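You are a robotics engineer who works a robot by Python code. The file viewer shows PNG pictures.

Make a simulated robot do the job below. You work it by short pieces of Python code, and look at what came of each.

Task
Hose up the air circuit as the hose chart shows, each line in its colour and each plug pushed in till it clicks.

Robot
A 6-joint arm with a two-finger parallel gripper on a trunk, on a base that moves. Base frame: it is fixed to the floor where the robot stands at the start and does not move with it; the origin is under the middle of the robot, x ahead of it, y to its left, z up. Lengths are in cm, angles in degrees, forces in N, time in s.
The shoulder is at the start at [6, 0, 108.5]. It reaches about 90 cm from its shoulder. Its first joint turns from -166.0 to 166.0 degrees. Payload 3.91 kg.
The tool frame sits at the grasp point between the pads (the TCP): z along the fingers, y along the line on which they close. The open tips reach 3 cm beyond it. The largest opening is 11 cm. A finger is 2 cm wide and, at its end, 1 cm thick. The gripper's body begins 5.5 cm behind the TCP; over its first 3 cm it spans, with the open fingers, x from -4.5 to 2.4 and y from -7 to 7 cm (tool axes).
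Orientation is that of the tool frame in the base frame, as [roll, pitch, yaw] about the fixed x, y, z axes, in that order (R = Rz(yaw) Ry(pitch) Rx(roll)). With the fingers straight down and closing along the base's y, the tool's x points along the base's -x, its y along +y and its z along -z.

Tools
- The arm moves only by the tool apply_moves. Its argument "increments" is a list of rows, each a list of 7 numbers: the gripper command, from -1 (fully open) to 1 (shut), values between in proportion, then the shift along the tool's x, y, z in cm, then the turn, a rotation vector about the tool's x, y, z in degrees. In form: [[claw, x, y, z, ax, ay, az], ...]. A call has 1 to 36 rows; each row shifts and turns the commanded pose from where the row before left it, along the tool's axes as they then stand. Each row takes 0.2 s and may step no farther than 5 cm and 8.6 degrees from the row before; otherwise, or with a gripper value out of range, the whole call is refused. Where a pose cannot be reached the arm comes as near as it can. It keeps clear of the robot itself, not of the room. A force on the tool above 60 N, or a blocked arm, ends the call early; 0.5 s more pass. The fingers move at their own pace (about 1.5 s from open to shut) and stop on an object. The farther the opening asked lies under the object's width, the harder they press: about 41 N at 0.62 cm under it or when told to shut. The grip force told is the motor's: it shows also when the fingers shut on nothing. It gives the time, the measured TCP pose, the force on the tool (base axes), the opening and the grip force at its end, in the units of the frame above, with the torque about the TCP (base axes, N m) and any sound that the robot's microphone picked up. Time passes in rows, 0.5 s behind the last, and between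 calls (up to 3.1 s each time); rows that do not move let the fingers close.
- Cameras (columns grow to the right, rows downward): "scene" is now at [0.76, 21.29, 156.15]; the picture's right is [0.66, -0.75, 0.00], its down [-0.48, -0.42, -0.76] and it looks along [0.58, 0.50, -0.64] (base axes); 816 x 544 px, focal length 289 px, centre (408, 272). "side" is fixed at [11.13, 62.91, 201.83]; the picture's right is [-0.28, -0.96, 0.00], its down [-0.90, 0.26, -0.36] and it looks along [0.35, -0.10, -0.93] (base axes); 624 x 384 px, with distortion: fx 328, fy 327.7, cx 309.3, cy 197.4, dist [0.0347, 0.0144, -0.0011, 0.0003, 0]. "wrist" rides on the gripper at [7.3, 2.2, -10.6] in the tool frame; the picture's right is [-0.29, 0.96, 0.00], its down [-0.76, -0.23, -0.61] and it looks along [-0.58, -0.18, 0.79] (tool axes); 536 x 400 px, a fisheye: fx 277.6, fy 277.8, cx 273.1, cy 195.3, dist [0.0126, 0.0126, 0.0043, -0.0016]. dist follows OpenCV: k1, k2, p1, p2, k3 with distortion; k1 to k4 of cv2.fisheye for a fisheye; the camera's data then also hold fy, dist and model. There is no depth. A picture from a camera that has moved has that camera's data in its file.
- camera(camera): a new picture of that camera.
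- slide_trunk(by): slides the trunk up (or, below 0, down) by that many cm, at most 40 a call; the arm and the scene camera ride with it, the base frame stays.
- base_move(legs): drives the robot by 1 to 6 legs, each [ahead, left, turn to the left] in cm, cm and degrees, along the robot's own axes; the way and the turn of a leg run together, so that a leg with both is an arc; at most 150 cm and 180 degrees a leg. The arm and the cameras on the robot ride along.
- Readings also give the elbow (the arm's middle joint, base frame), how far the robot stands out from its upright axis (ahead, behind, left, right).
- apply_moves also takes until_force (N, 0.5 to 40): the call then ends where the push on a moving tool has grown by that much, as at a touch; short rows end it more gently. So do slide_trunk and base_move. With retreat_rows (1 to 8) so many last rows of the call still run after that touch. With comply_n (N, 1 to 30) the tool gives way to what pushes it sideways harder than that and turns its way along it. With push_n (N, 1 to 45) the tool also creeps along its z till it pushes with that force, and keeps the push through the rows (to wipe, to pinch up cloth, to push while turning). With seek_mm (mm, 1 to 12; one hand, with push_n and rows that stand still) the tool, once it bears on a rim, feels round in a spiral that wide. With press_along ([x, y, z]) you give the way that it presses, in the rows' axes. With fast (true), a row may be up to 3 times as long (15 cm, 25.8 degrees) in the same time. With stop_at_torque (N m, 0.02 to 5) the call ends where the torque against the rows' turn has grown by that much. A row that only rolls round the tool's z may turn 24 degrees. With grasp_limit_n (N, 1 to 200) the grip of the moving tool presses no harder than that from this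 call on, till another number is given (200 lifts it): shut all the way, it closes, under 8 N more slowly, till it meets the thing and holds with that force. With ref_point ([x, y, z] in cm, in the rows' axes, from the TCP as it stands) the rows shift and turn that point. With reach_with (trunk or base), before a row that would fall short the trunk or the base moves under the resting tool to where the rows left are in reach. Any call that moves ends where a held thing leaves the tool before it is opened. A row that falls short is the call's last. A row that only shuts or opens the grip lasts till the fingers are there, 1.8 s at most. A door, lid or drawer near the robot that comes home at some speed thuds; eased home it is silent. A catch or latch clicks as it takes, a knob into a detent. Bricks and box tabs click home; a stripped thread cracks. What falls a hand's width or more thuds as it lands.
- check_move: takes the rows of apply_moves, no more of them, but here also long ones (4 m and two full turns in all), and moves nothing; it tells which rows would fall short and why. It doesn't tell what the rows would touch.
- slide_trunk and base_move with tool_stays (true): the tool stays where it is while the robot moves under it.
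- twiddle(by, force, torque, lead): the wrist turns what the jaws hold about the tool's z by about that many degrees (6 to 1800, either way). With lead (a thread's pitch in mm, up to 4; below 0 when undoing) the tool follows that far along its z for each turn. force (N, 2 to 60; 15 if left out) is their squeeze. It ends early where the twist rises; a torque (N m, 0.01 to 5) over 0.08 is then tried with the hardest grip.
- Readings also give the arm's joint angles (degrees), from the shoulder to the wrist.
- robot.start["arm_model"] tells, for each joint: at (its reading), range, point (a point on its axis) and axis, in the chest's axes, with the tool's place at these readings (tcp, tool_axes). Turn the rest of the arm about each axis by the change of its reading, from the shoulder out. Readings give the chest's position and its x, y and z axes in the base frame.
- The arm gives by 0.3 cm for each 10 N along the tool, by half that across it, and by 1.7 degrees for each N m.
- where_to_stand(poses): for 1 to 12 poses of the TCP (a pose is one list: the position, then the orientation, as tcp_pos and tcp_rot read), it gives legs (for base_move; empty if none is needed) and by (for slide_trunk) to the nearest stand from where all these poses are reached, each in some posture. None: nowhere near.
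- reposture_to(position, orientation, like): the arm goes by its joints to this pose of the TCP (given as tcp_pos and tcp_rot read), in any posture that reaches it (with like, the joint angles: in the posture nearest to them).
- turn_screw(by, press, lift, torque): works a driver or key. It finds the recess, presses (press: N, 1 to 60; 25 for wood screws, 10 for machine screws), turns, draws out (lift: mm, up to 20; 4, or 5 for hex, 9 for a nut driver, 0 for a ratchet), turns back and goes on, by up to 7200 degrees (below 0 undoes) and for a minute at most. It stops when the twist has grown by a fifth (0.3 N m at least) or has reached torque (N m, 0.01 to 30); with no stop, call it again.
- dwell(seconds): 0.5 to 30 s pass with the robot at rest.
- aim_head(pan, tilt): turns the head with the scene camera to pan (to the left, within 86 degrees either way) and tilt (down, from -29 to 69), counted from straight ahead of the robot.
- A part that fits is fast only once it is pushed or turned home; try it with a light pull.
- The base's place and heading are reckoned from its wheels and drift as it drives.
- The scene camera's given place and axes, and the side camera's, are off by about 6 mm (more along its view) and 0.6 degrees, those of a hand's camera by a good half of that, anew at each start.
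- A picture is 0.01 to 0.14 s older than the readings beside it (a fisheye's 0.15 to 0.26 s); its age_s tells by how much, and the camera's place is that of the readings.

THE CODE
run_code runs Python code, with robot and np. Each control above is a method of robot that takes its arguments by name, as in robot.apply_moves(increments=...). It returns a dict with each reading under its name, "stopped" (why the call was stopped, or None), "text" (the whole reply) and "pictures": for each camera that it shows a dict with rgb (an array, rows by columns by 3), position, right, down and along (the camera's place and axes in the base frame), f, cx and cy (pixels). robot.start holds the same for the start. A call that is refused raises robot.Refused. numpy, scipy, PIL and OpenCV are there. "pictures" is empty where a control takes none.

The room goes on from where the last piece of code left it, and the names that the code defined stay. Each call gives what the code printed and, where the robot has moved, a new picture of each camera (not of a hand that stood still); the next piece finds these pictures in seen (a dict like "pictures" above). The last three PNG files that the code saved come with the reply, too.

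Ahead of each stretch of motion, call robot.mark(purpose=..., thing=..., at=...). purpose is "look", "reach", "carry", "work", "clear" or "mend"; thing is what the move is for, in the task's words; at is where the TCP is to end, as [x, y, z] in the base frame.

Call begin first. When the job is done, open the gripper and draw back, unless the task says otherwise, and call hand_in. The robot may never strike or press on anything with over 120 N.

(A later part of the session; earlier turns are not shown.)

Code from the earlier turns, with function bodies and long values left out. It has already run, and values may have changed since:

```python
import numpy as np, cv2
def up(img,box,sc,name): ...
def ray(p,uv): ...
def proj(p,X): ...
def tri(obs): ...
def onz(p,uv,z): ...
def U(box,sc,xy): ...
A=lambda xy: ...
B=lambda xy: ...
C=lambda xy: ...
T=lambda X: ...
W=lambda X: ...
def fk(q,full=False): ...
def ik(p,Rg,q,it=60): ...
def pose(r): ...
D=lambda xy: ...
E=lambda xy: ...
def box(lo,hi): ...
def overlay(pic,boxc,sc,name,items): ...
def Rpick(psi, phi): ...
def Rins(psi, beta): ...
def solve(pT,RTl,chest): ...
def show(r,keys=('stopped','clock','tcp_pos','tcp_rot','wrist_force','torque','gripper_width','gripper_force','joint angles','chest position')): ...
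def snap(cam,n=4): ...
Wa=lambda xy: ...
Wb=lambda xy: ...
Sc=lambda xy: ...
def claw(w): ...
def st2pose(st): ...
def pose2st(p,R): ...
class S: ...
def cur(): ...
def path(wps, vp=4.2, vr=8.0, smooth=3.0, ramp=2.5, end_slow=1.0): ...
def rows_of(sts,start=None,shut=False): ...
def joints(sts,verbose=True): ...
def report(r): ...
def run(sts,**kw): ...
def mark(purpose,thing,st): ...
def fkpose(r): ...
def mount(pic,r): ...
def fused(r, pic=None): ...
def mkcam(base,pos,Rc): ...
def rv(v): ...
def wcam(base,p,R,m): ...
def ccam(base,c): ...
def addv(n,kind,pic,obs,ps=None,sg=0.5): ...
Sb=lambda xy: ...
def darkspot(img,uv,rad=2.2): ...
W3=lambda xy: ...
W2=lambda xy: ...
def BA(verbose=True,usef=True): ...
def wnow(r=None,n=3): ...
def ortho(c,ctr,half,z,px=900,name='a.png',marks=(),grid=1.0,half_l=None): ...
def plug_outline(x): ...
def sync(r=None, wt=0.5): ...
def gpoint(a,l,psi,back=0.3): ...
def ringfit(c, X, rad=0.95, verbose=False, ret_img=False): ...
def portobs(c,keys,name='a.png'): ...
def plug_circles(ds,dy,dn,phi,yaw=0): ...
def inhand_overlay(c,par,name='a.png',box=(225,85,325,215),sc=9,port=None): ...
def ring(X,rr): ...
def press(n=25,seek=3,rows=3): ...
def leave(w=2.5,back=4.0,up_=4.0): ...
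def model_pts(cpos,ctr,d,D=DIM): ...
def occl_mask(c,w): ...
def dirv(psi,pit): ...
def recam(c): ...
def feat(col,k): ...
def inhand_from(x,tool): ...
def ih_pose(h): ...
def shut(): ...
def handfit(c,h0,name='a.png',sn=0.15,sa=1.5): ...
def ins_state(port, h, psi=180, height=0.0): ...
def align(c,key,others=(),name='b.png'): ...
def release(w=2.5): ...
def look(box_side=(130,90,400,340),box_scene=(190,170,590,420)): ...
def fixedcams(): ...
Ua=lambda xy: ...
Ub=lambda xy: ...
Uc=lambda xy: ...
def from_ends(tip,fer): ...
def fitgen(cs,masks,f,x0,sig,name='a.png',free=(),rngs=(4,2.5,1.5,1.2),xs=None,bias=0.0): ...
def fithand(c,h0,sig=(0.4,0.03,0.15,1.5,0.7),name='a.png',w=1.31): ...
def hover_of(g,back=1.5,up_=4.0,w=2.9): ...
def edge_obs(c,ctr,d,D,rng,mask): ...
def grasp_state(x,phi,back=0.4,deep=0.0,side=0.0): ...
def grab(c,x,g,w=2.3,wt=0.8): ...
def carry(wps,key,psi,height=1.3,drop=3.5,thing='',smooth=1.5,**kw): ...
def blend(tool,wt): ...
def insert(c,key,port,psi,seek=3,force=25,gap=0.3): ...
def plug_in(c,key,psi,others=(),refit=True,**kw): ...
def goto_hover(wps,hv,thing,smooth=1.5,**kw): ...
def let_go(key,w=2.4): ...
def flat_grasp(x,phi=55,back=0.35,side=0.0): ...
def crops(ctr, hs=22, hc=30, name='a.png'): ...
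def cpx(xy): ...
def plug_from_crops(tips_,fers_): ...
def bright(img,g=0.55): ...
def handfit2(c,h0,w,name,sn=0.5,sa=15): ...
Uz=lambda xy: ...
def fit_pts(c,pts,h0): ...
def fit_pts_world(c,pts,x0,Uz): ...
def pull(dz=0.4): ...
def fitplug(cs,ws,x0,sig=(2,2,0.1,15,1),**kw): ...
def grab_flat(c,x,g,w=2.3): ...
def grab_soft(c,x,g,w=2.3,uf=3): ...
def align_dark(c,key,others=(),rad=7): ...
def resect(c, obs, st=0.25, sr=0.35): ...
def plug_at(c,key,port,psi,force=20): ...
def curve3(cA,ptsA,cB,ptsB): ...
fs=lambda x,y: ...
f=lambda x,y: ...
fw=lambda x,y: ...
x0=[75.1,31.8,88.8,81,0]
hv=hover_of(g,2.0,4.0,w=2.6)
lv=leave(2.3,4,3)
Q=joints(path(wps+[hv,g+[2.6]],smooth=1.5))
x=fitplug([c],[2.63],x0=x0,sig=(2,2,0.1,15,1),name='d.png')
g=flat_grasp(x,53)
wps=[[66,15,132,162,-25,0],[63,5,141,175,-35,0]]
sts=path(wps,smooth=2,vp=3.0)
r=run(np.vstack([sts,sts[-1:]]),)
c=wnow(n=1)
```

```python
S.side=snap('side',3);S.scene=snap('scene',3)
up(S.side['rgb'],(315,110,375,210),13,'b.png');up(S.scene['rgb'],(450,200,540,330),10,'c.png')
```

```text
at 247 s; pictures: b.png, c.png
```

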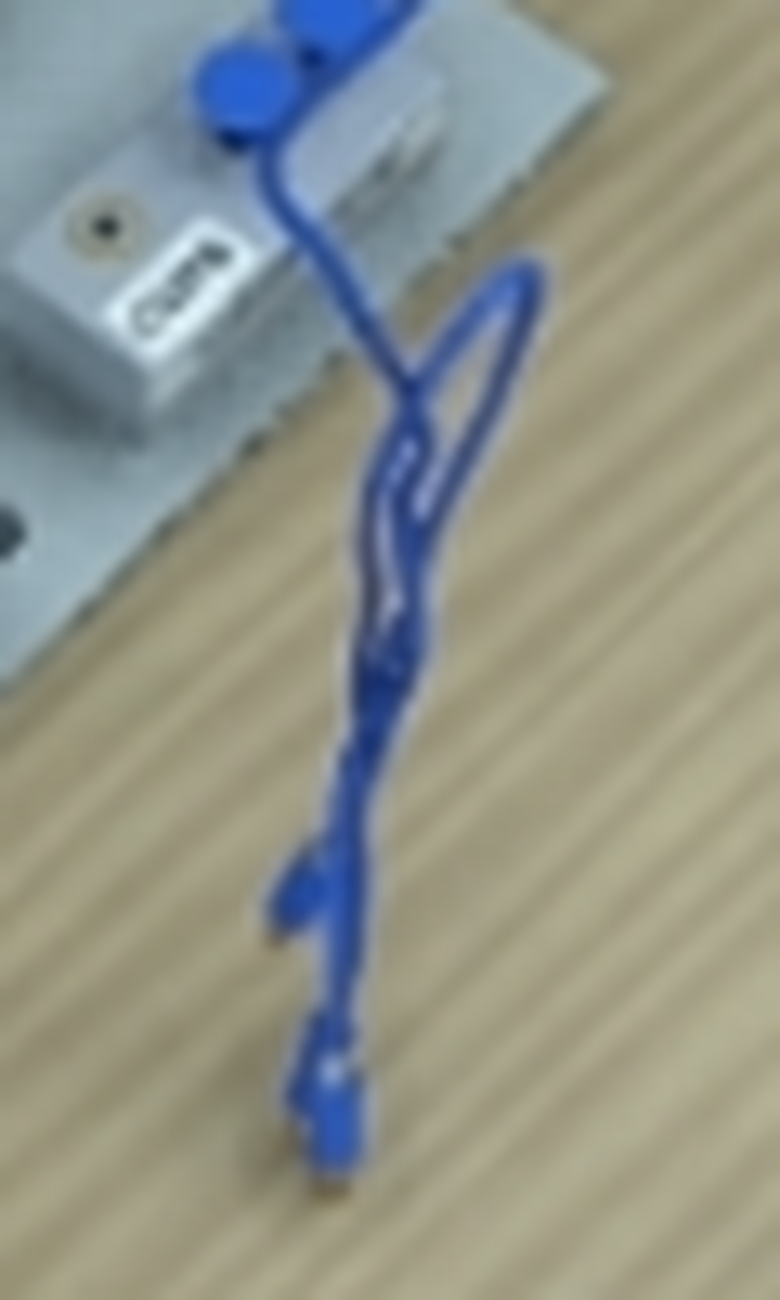

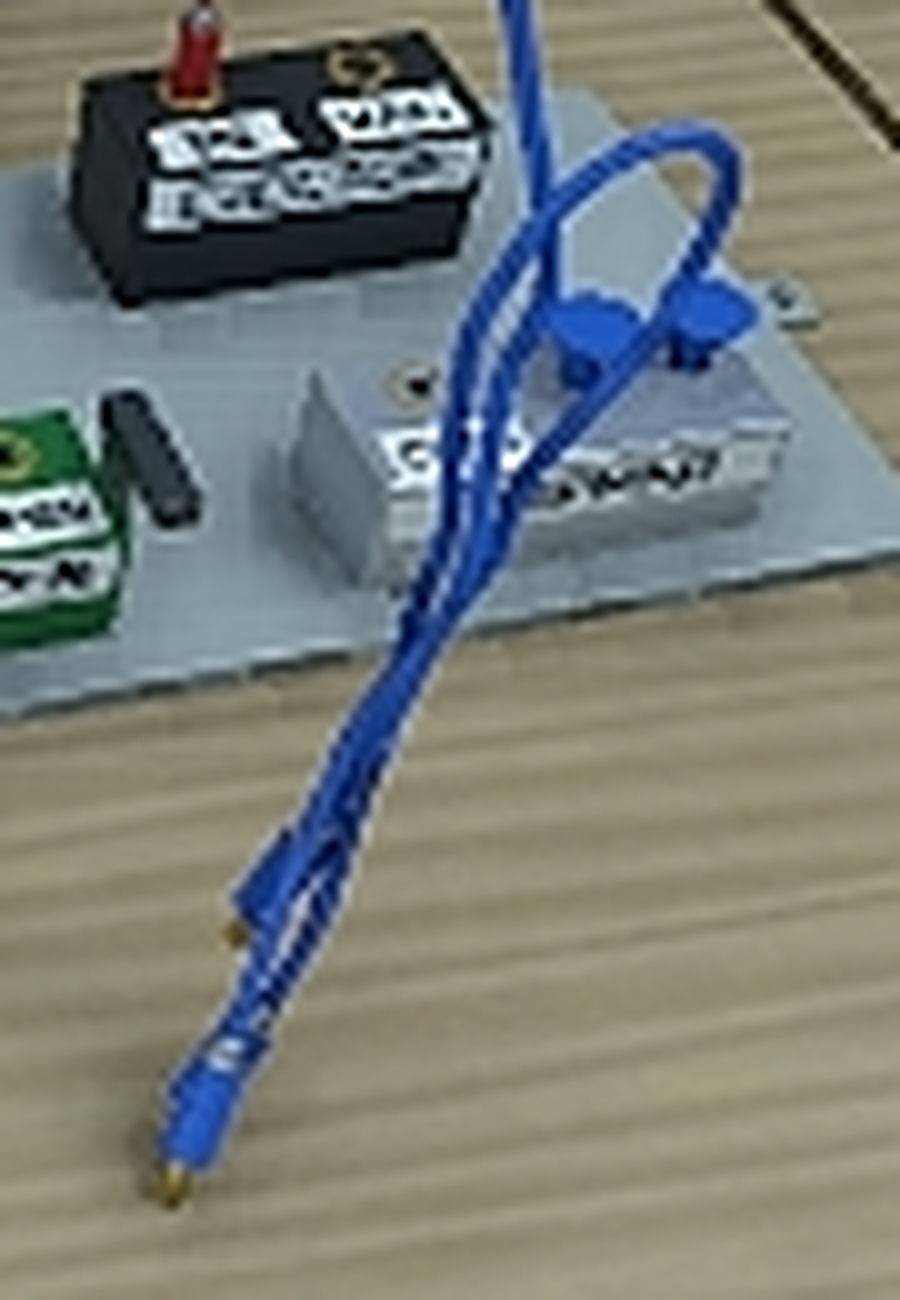

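```python
sd,sc=fixedcams()
f=lambda x,y:(315+x/13-.5,110+y/13-.5);fs=lambda x,y:(450+x/10-.5,200+y/10-.5)
for n,a,b in [('b2 tip',(328,1190),(172,1195)),('b2 fer',(333,1068),(225,1055)),('b1 tip',(277,940),(236,935)),('apex',(528,272),(705,138)),('braid',(375,720),(410,660))]:
    X,e=tri([(sd,f(*a)),(sc,fs(*b))]);print(n,T(X).round(1),np.round(e,2))
for wp in ([63,5,152,175,-35,0],[66,-2,150,175,-35,0]):
    sts=path([wp]);joints(sts);print(robot.check_move(increments=rows_of(sts)[0])['text'][:300])
```

```text
b2 tip [63.2 10.9 87.9] [0.07 0.07]
b2 fer [64.8  9.4 91.9] [0.04 0.04]
b1 tip [68.5  7.7 92. ] [0.01 0.01]
apex [ 69.6   0.6 116.9] [0.18 0.18]
braid [ 68.2   5.2 102.7] [0.1 0.1]
n 5 qend [ 39.  12.  23.  20. 113. -20.] min [ 39.  -1.  23.  18.  90. -28.] max [ 40.  12.  61.  20. 113. -20.] maxstep [ 0.  4. 12.  1.  8.  3.] err 0.01
every row is in reach
n 5 qend [ 46.  22.  15.  23. 113. -24.] min [ 40.  -1.  15.  18.  90. -28.] max [ 46.  22.  61.  23. 113. -24.] maxstep [ 2.  7. 15.  2.  7.  2.] err 0.01
every row is in reach
at 247 s; pictures: scene, wrist, side
```

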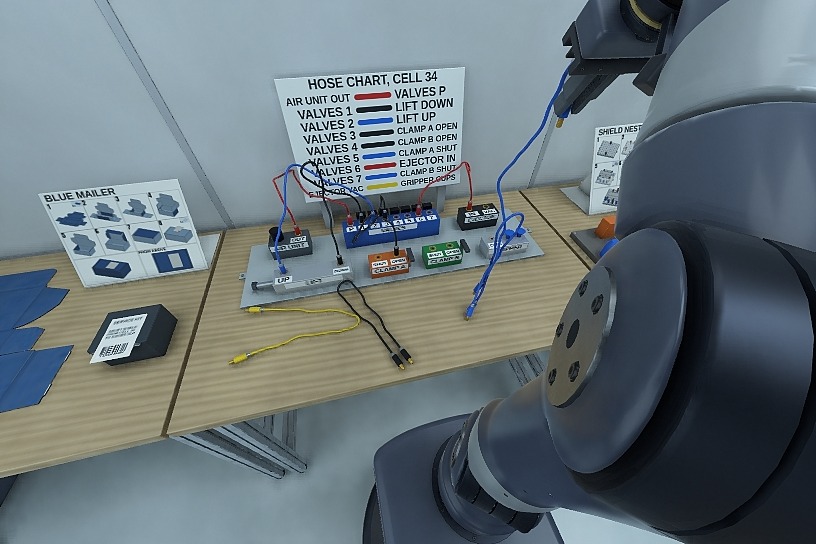

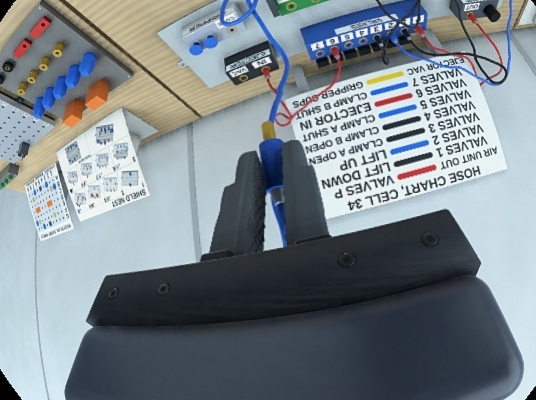

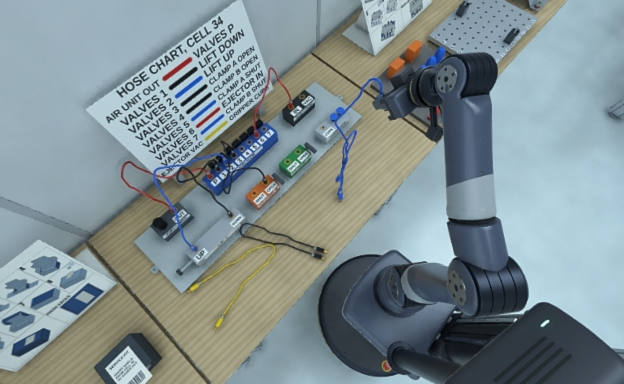

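```python
wps=[[61,9,153,175,-39,0]]
sts=path(wps,vp=2.2);joints(sts)
mark('carry','blue hose, drawn out of the other blue hose, to VALVES 7',wps[-1])
r=run(np.vstack([sts,sts[-1:]]),)
S.side=snap('side',1);S.scene=snap('scene',1)
up(S.side['rgb'],(230,40,440,270),5.5,'b.png');up(S.scene['rgb'],(330,40,650,400),3.6,'c.png')
```

```text
n 8 qend [ 36.   4.  32.  19. 108. -18.] min [ 36.  -1.  32.  18.  90. -28.] max [ 40.   4.  61.  19. 108. -18.] maxstep [1. 1. 6. 0. 3. 2.] err 0.01
t 248.7 stop None | meas [ 60.56   8.8  152.76 174.73 -39.1 ] d [-0.44 -0.2  -0.24 -0.27 -0.1 ] | F [ 0.2 -0.5 -1.2] Tq [ 0.02  0.03 -0.04] w 1.32 41.4 | q [37.0, 3.0, 0.0, 33.2, 19.5, 107.7, -18.2] chest z 108.52
   + joints allow a turn about the tool's z of [190.0, -150.0]
at 249 s; pictures: scene, wrist, side, b.png, c.png
```

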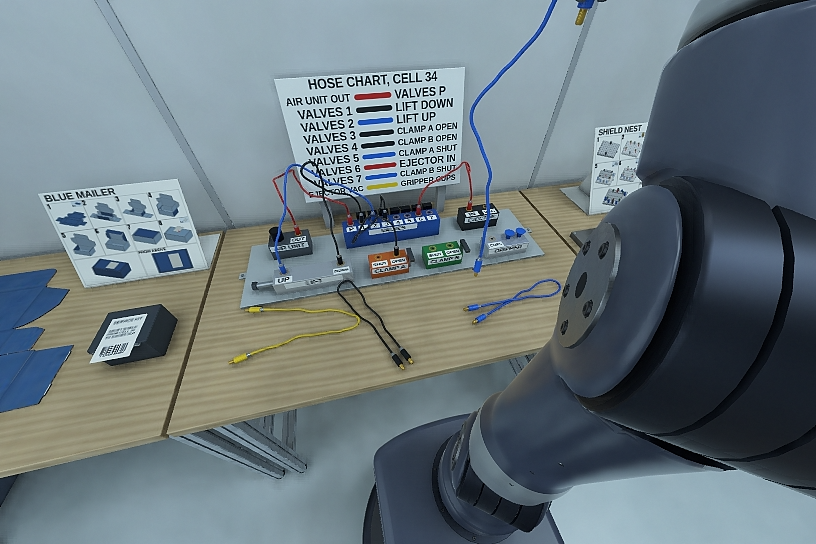

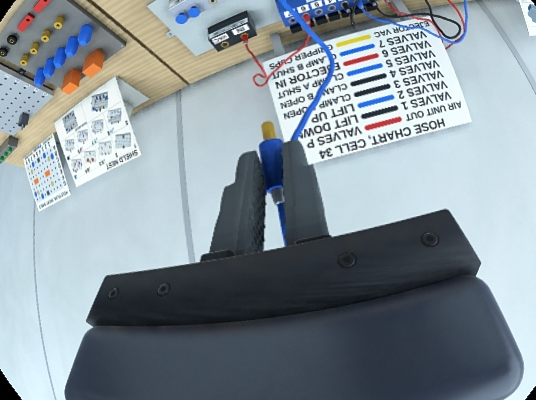

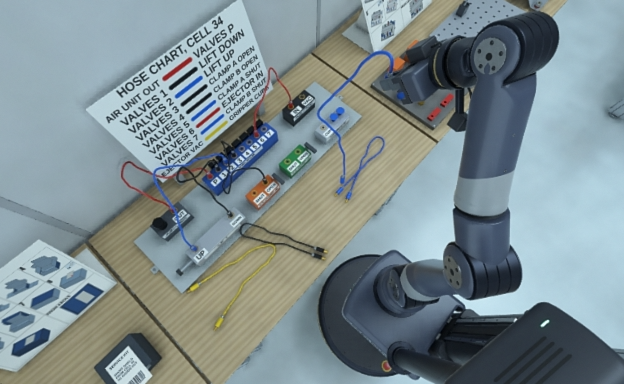

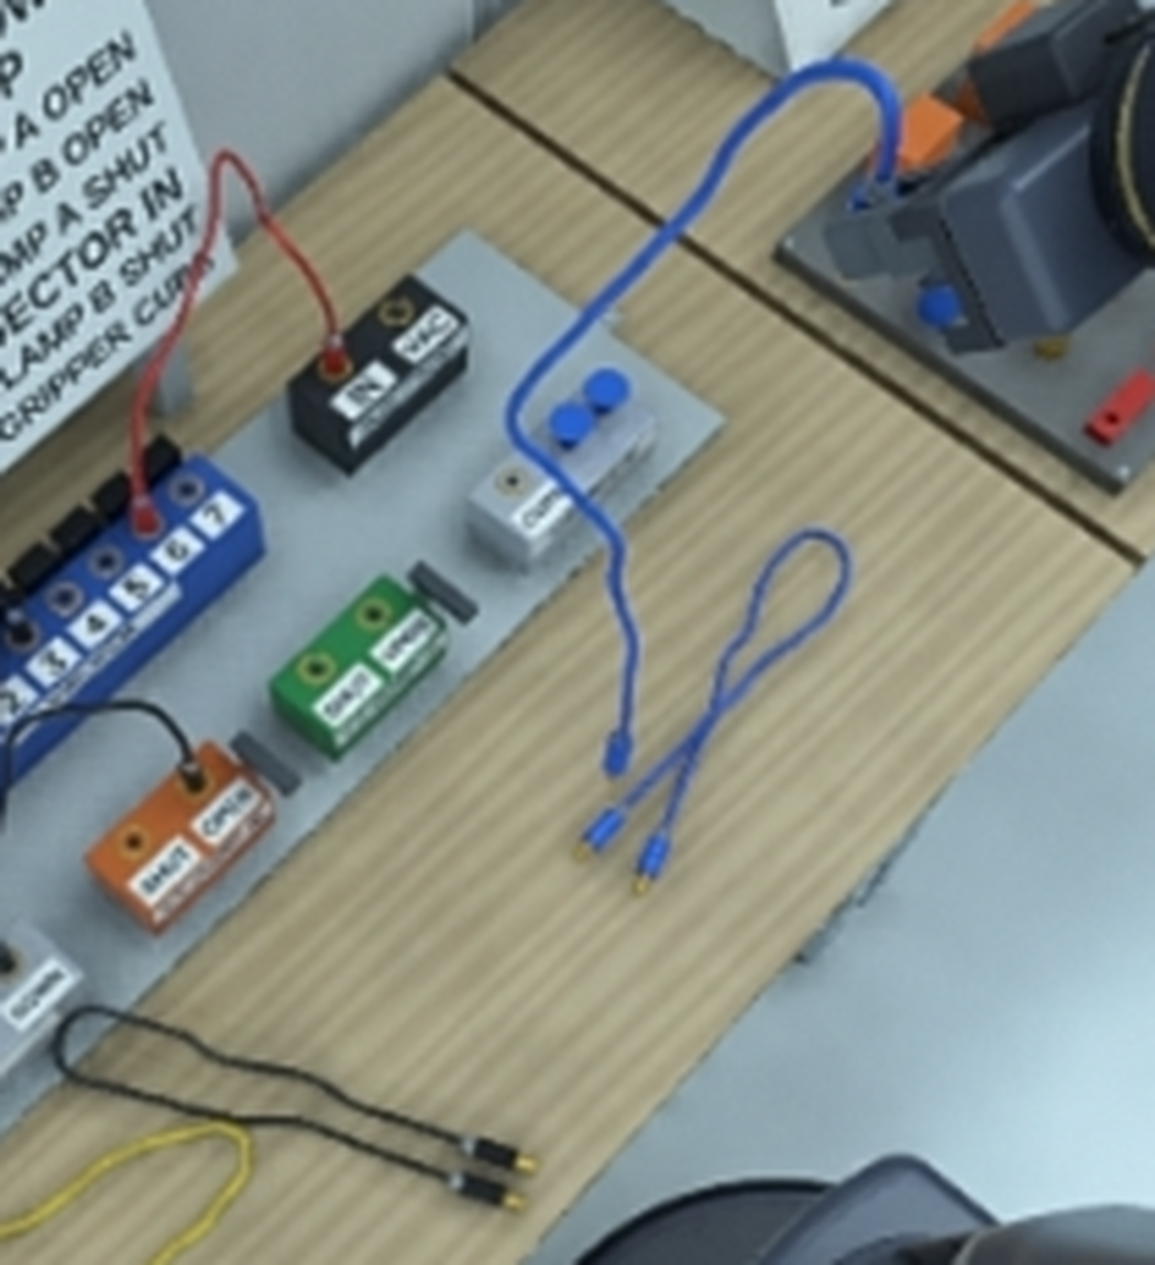

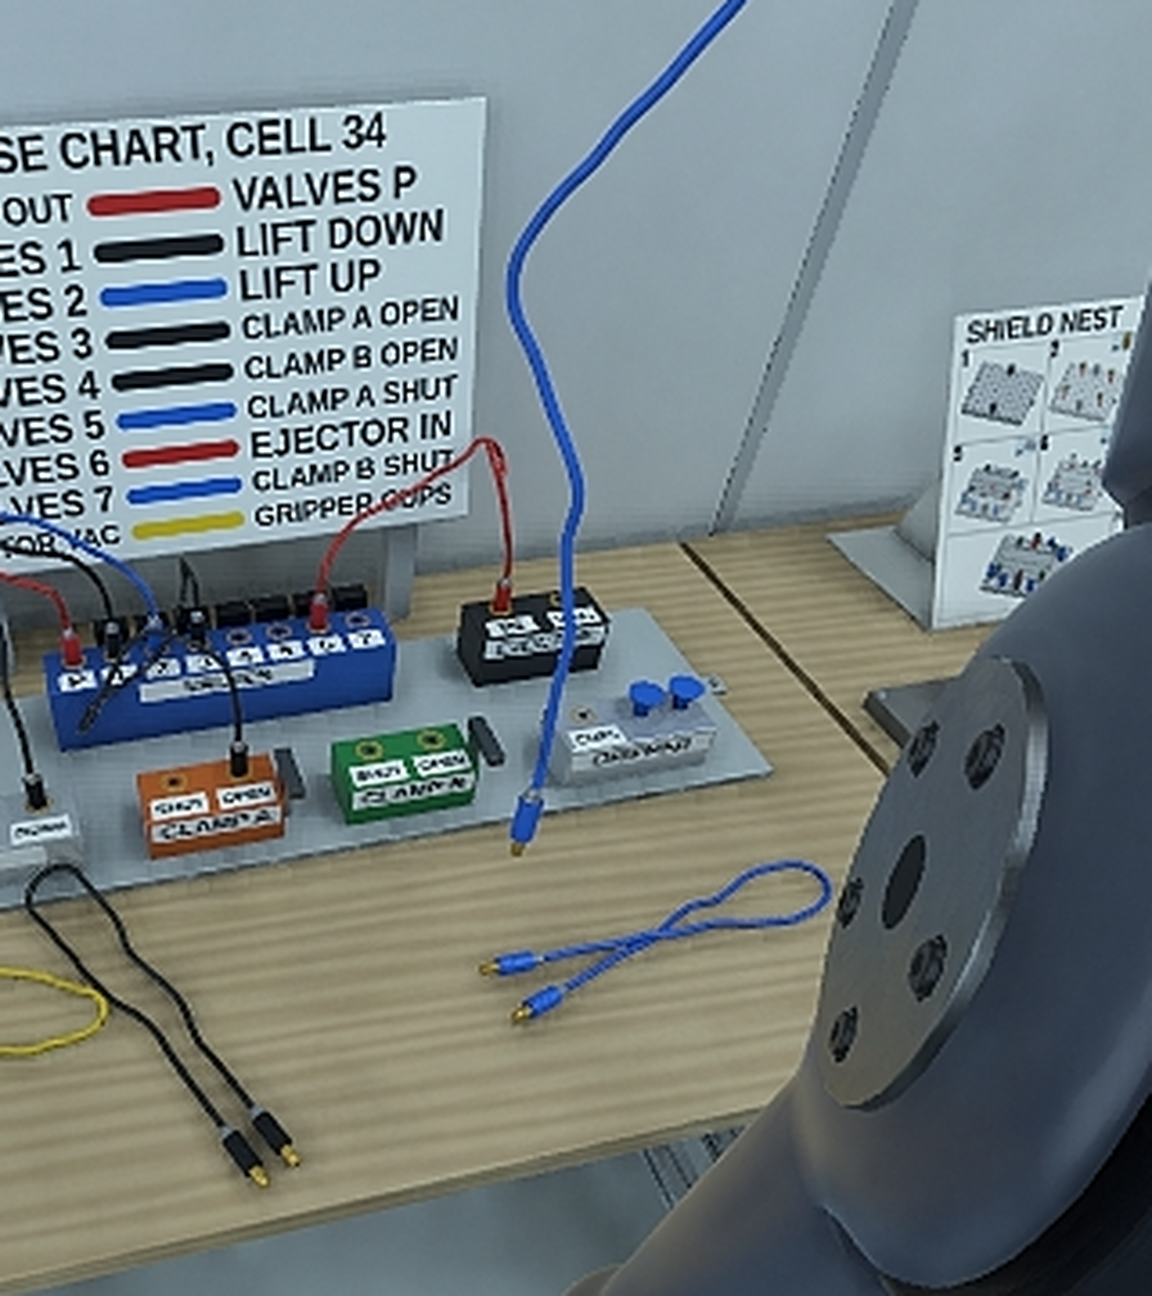

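```python
sd,sc=fixedcams()
f=lambda x,y:(230+x/5.5-.5,40+y/5.5-.5);fs=lambda x,y:(330+x/3.6-.5,40+y/3.6-.5)
for n,a,b in [('b1 tip',(613,778),(516,853)),('kink',(513,420),(513,280)),('top',(850,68),(740,0))]:
    X,e=tri([(sd,f(*a)),(sc,fs(*b))]);print(n,T(X).round(1),np.round(e,2))
S.side=snap('side',1);S.scene=snap('scene',1);sd,sc=fixedcams()
ortho(sc,(70,15),22,88.8,1500,'a.png',grid=5,half_l=40)
up(S.side['rgb'],(230,40,440,270),5.5,'b.png');up(S.scene['rgb'],(330,40,650,400),3.6,'c.png')
```

```text
b1 tip [ 64.7  11.1 104.2] [0.27 0.27]
kink [ 71.4  14.4 137.1] [0.4 0.4]
top [ 67.8   5.4 149.2] [3.9 3.9]
at 252 s; pictures: a.png, b.png, c.png
```

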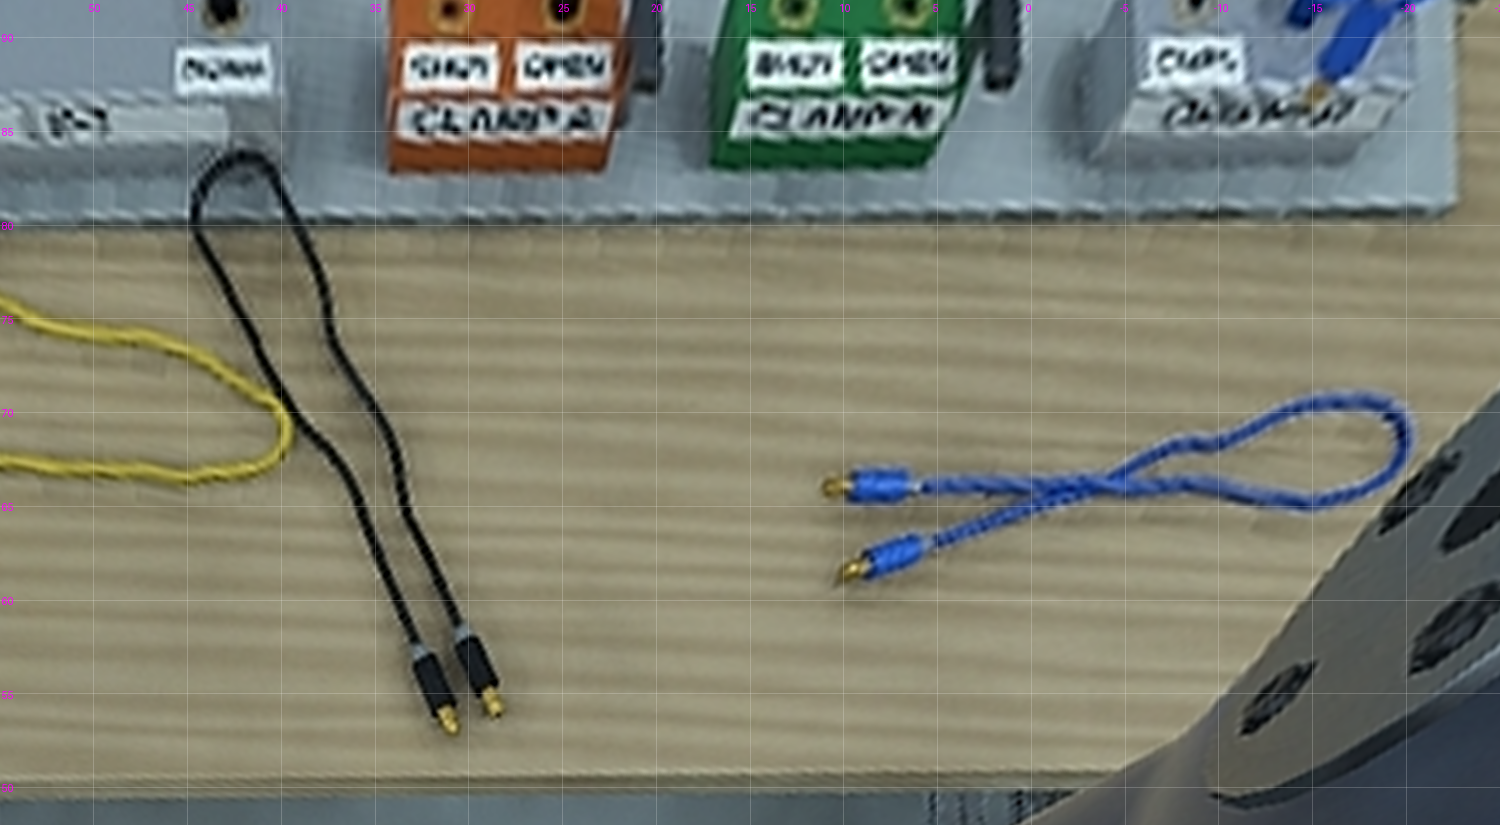

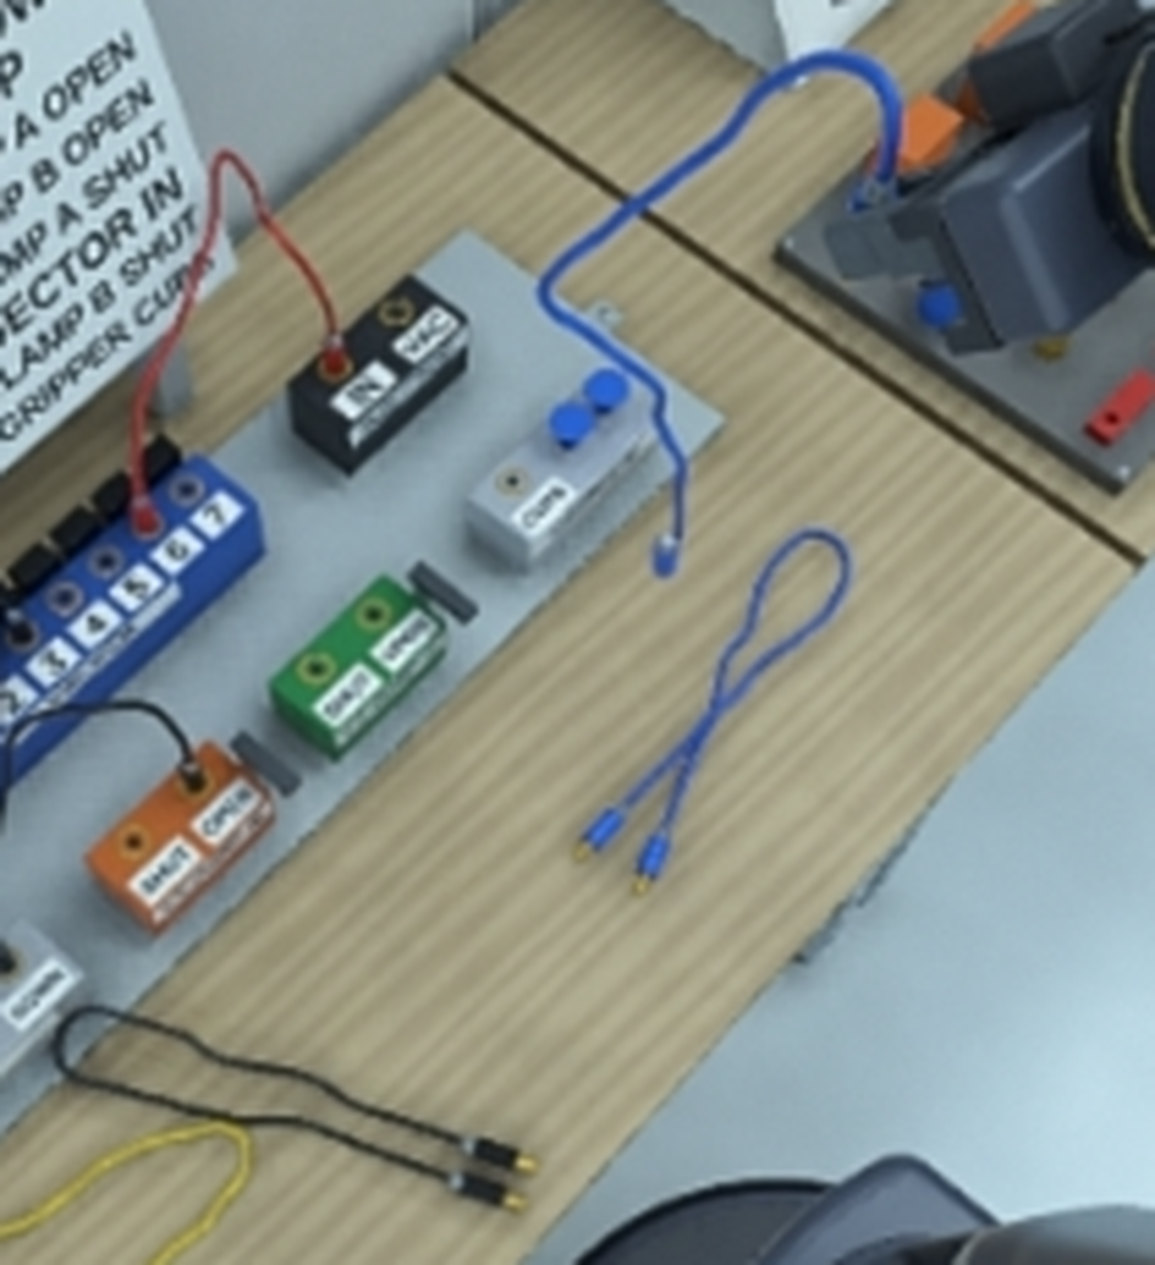

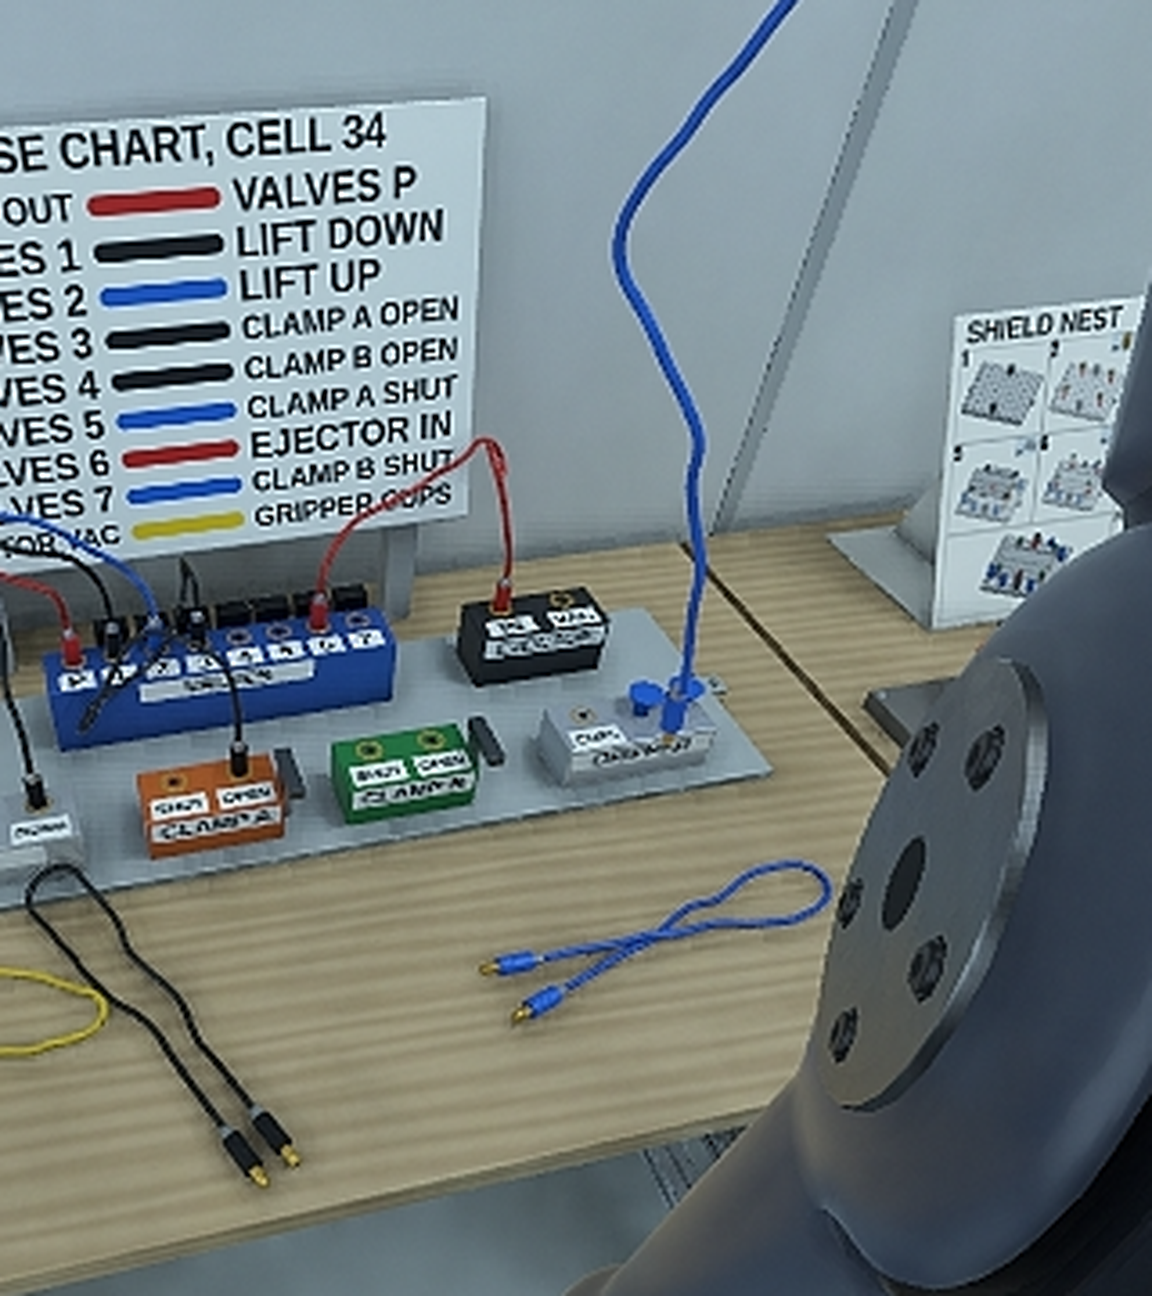

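```python
wps=[[69,17.5,141,128,-35],[71,18.5,133,122,-35],[76,19,122,130,-35],[88,17,112,152,-36],[98,12.8,107,170,-37]]
r=carry(wps,'7',174,drop=2.5,thing='blue hose plug',smooth=1.8,vp=3.4,vr=7)
c=look(box_side=(200,70,400,230))
```

```text
n 25 qend [11. 56. 51.  3. 36. -5.] min [-10.  -0.  33. -32.  36. -18.] max [ 37.  56.  78.  20. 108.  66.] maxstep [ 9.  5.  6. 10.  6. 11.] err 0.01
t 258.0 stop None | meas [101.83  11.21 100.42 173.65 -37.2 ] d [-0.02 -0.17 -0.1  -0.35 -0.07] | F [-0.2 -0.2  0.6] Tq [-0.03  0.02 -0.02] w 1.32 41.0 | q [10.8, 56.0, 0.0, 51.1, 3.4, 35.7, -5.0] chest z 108.37
   + joints allow a turn about the tool's z of [170.0, -160.0]
at 258 s; pictures: scene, wrist, side, a.png, b.png, c.png
```

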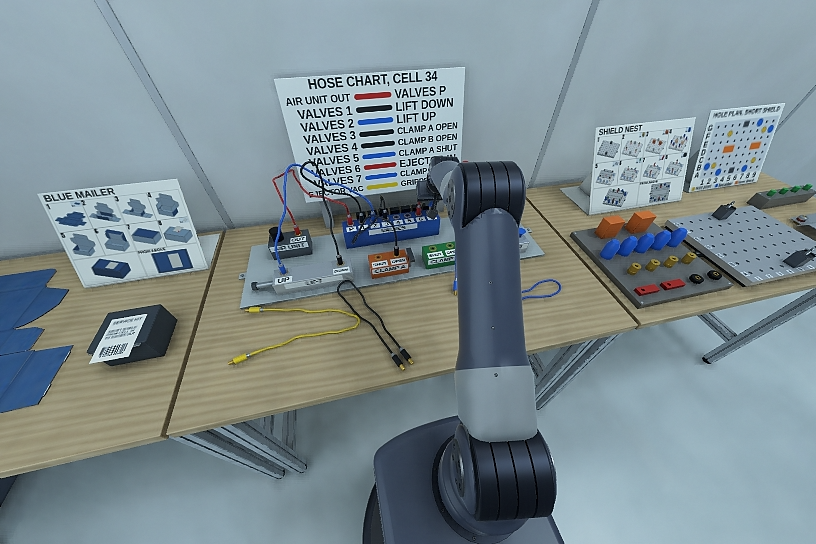

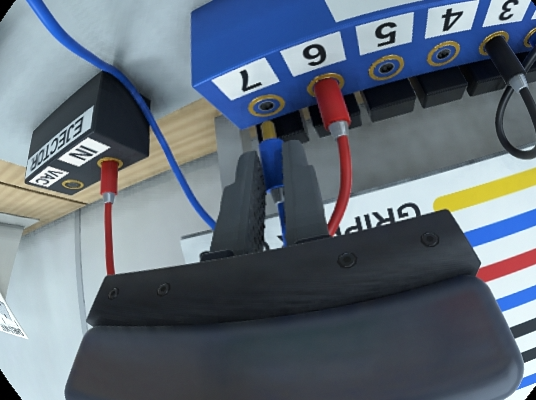

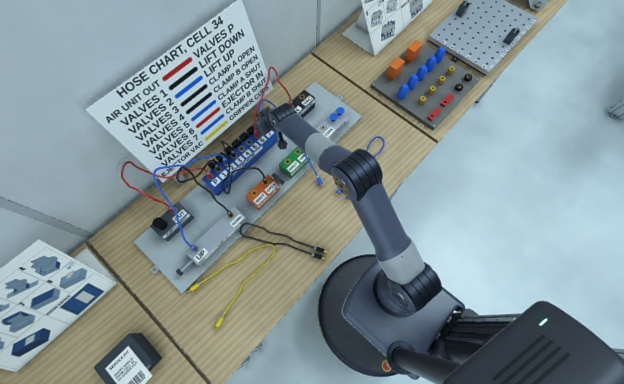

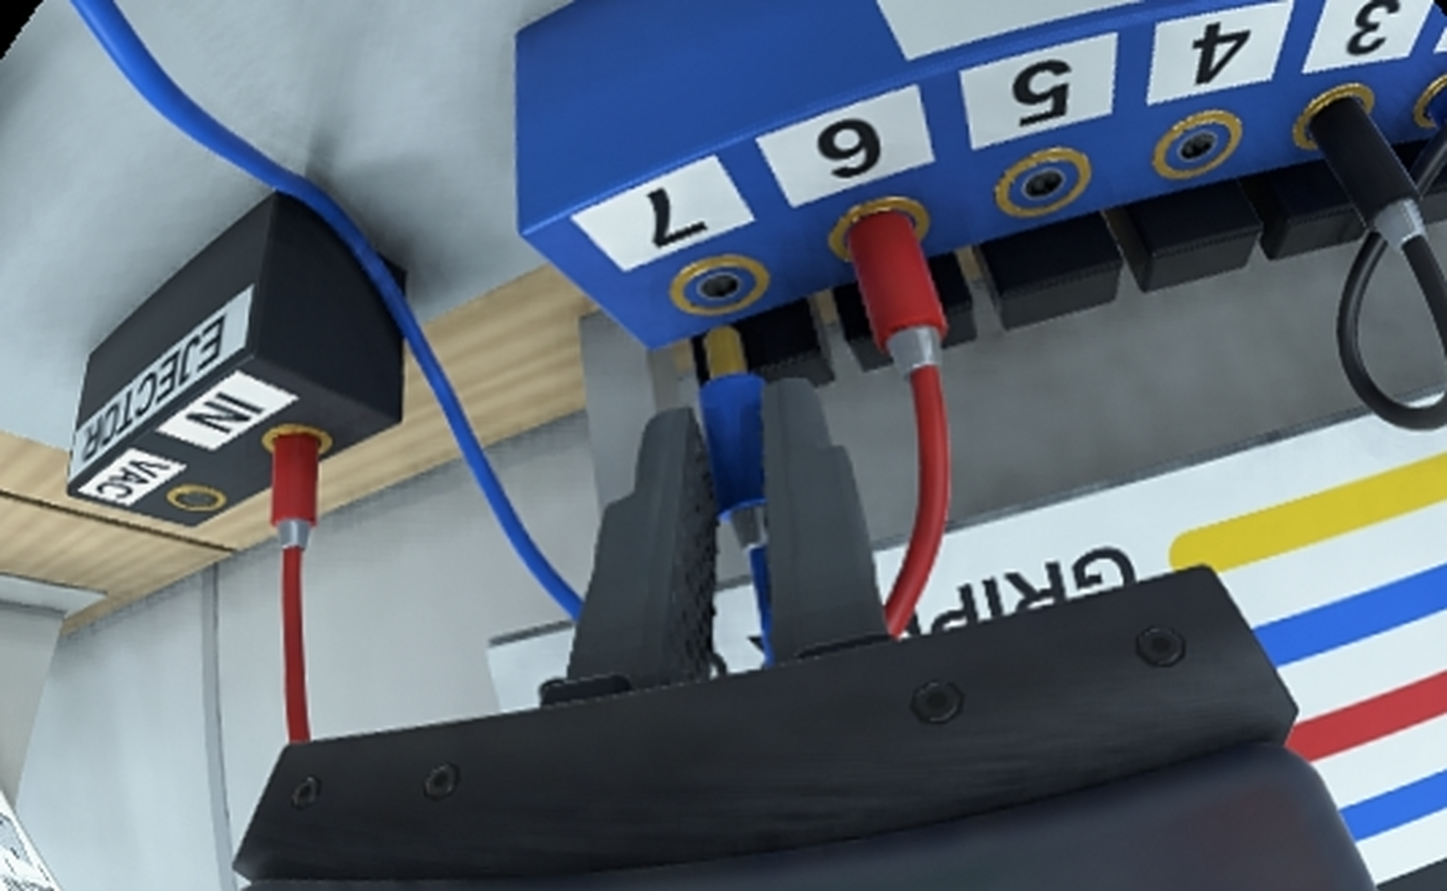

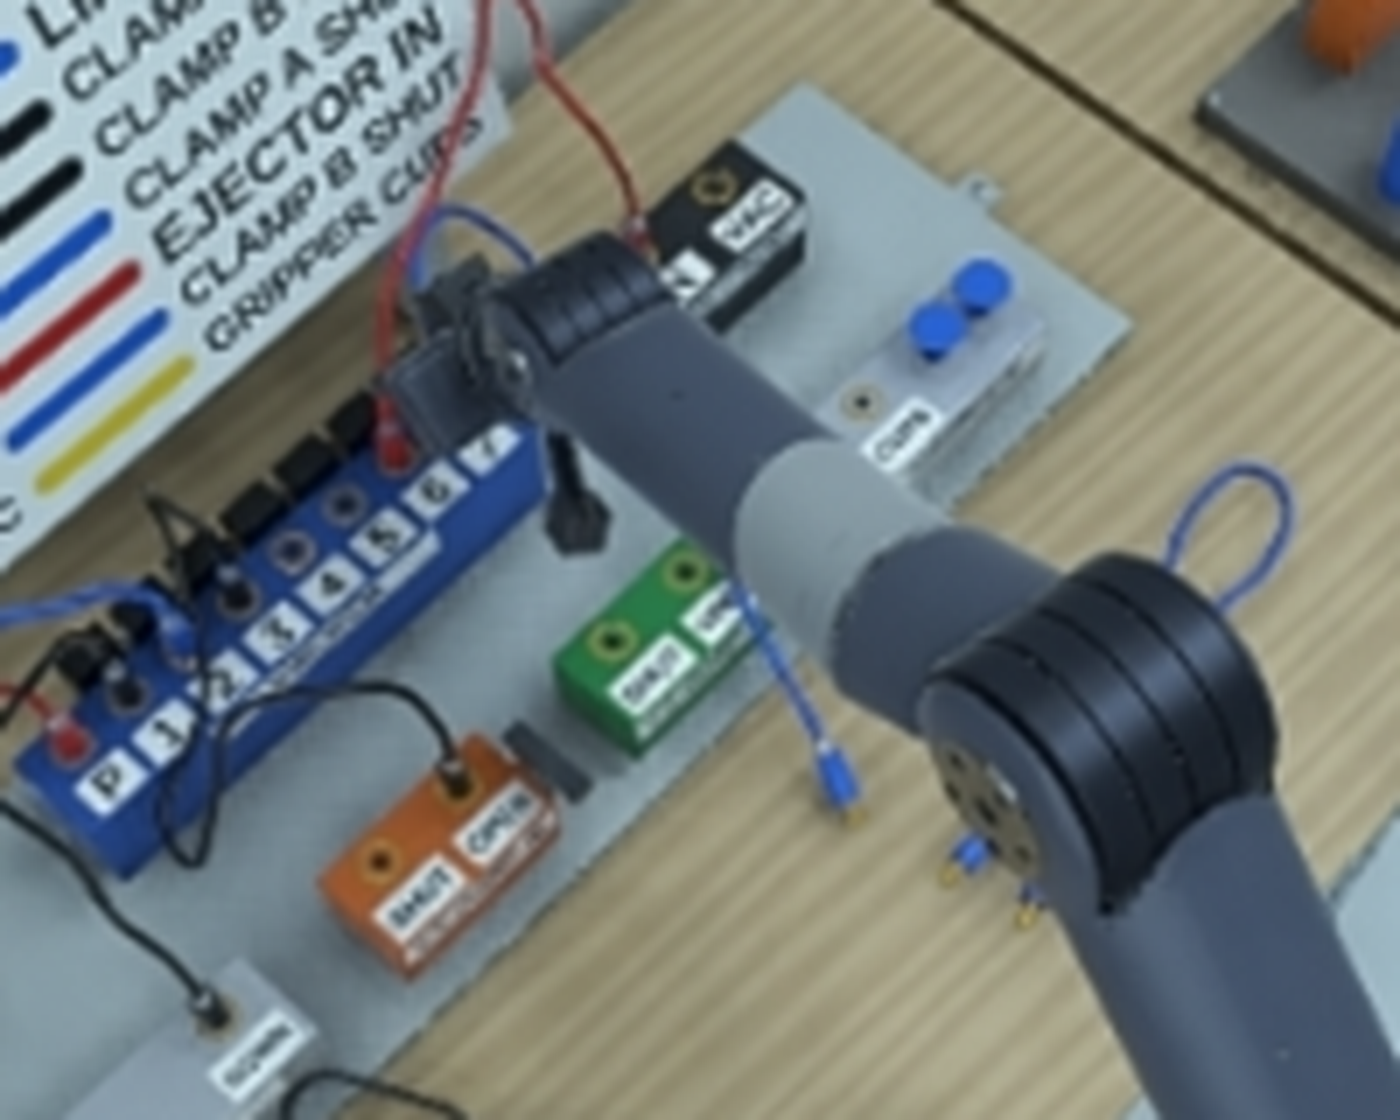

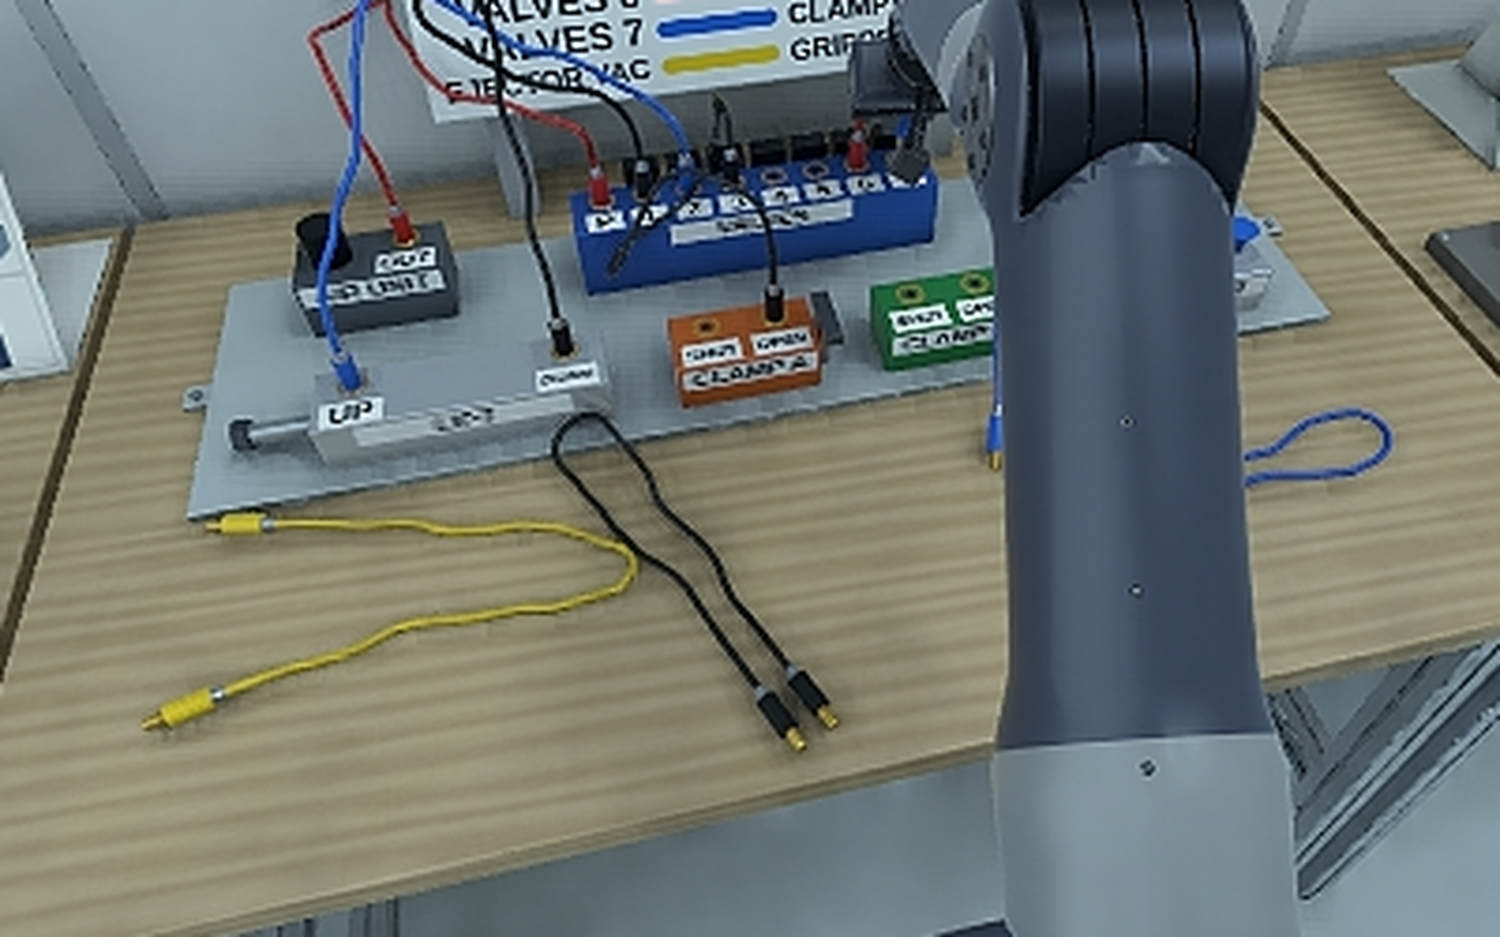

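```python
c=wnow()
ok=plug_in(c,'7',174,others=('5','4'),force=20);print(ok,S.h.round(2))
c=look(box_side=(200,70,400,230))
crops([73,11,89.5],hs=18,hc=24,name='d.png')
```

```text
fit [ 0.275 -0.015  0.1   52.594  0.27  -0.037] +- [0.029 0.011 0.05  0.533 0.226 0.094] pts [35]
7 [265.9 105.8] [0.23 0.03] 60.0 1.01
5 [386.   68.4] [0.3  0.14] 60.0 0.99
4 [443.4  54.2] [0.3  0.22] 60.0 0.99
port shift [0.05 0.08 0.13]
corr [-0.02  0.14 -0.79  0.28 -0.24]
t 258.9 stop None | meas [101.87  11.36  99.81 174.19 -37.7 ] d [ 0.01 -0.07  0.09  0.19 -0.29] | F [ 0.1 -0.3  0.2] Tq [ 0.01  0.   -0.04] w 1.32 41.5 | q [10.9, 56.4, 0.0, 51.9, 4.0, 34.1, -6.1] chest z 108.37
   + joints allow a turn about the tool's z of [180.0, -160.0]
t 262.3 stop stopped in row 3: it sank and bears again, or is held from two sides; the commanded pose is now the measured one | meas [101.71  11.51  97.84 174.63 -39.6 ] d [-0.15  0.08 -1.87  0.63 -2.19] | F [-2.8  0.6  2.5] Tq [-0.05  0.05 -0.02] w 1.32 41.2 | q [10.9, 57.2, 0.0, 55.0, 5.3, 28.5, -7.7] chest z 108.35
   + mean force [-1.55, 0.08, 6.21]
   + joints allow a turn about the tool's z of [180.0, -160.0]
   + the tool went since the first touch [-0.11, -0.03, -0.97]
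   + heard snap
   + stopped in row 3 it sank and bears again, or is held from two sides; the commanded pose is now the measured one
depth 1.57 lateral [-0.15  0.08] heard snap
t 262.8 stop None | meas [101.72  11.51  97.83 174.79 -39.3 ] d [ 0.01 -0.   -0.33  0.16  0.3 ] | F [-1.5  1.9 -0.4] Tq [ 0.06  0.04 -0.01] w 1.32 40.9 | q [10.9, 57.2, 0.0, 54.9, 5.5, 28.7, -7.9] chest z 108.37
   + joints allow a turn about the tool's z of [180.0, -160.0]
PULL rose -0.01 Fz -0.4
False [ 0.27 -0.02  0.1  52.59  0.27]
at 263 s; pictures: scene, wrist, side, b.png, c.png, d.png
```

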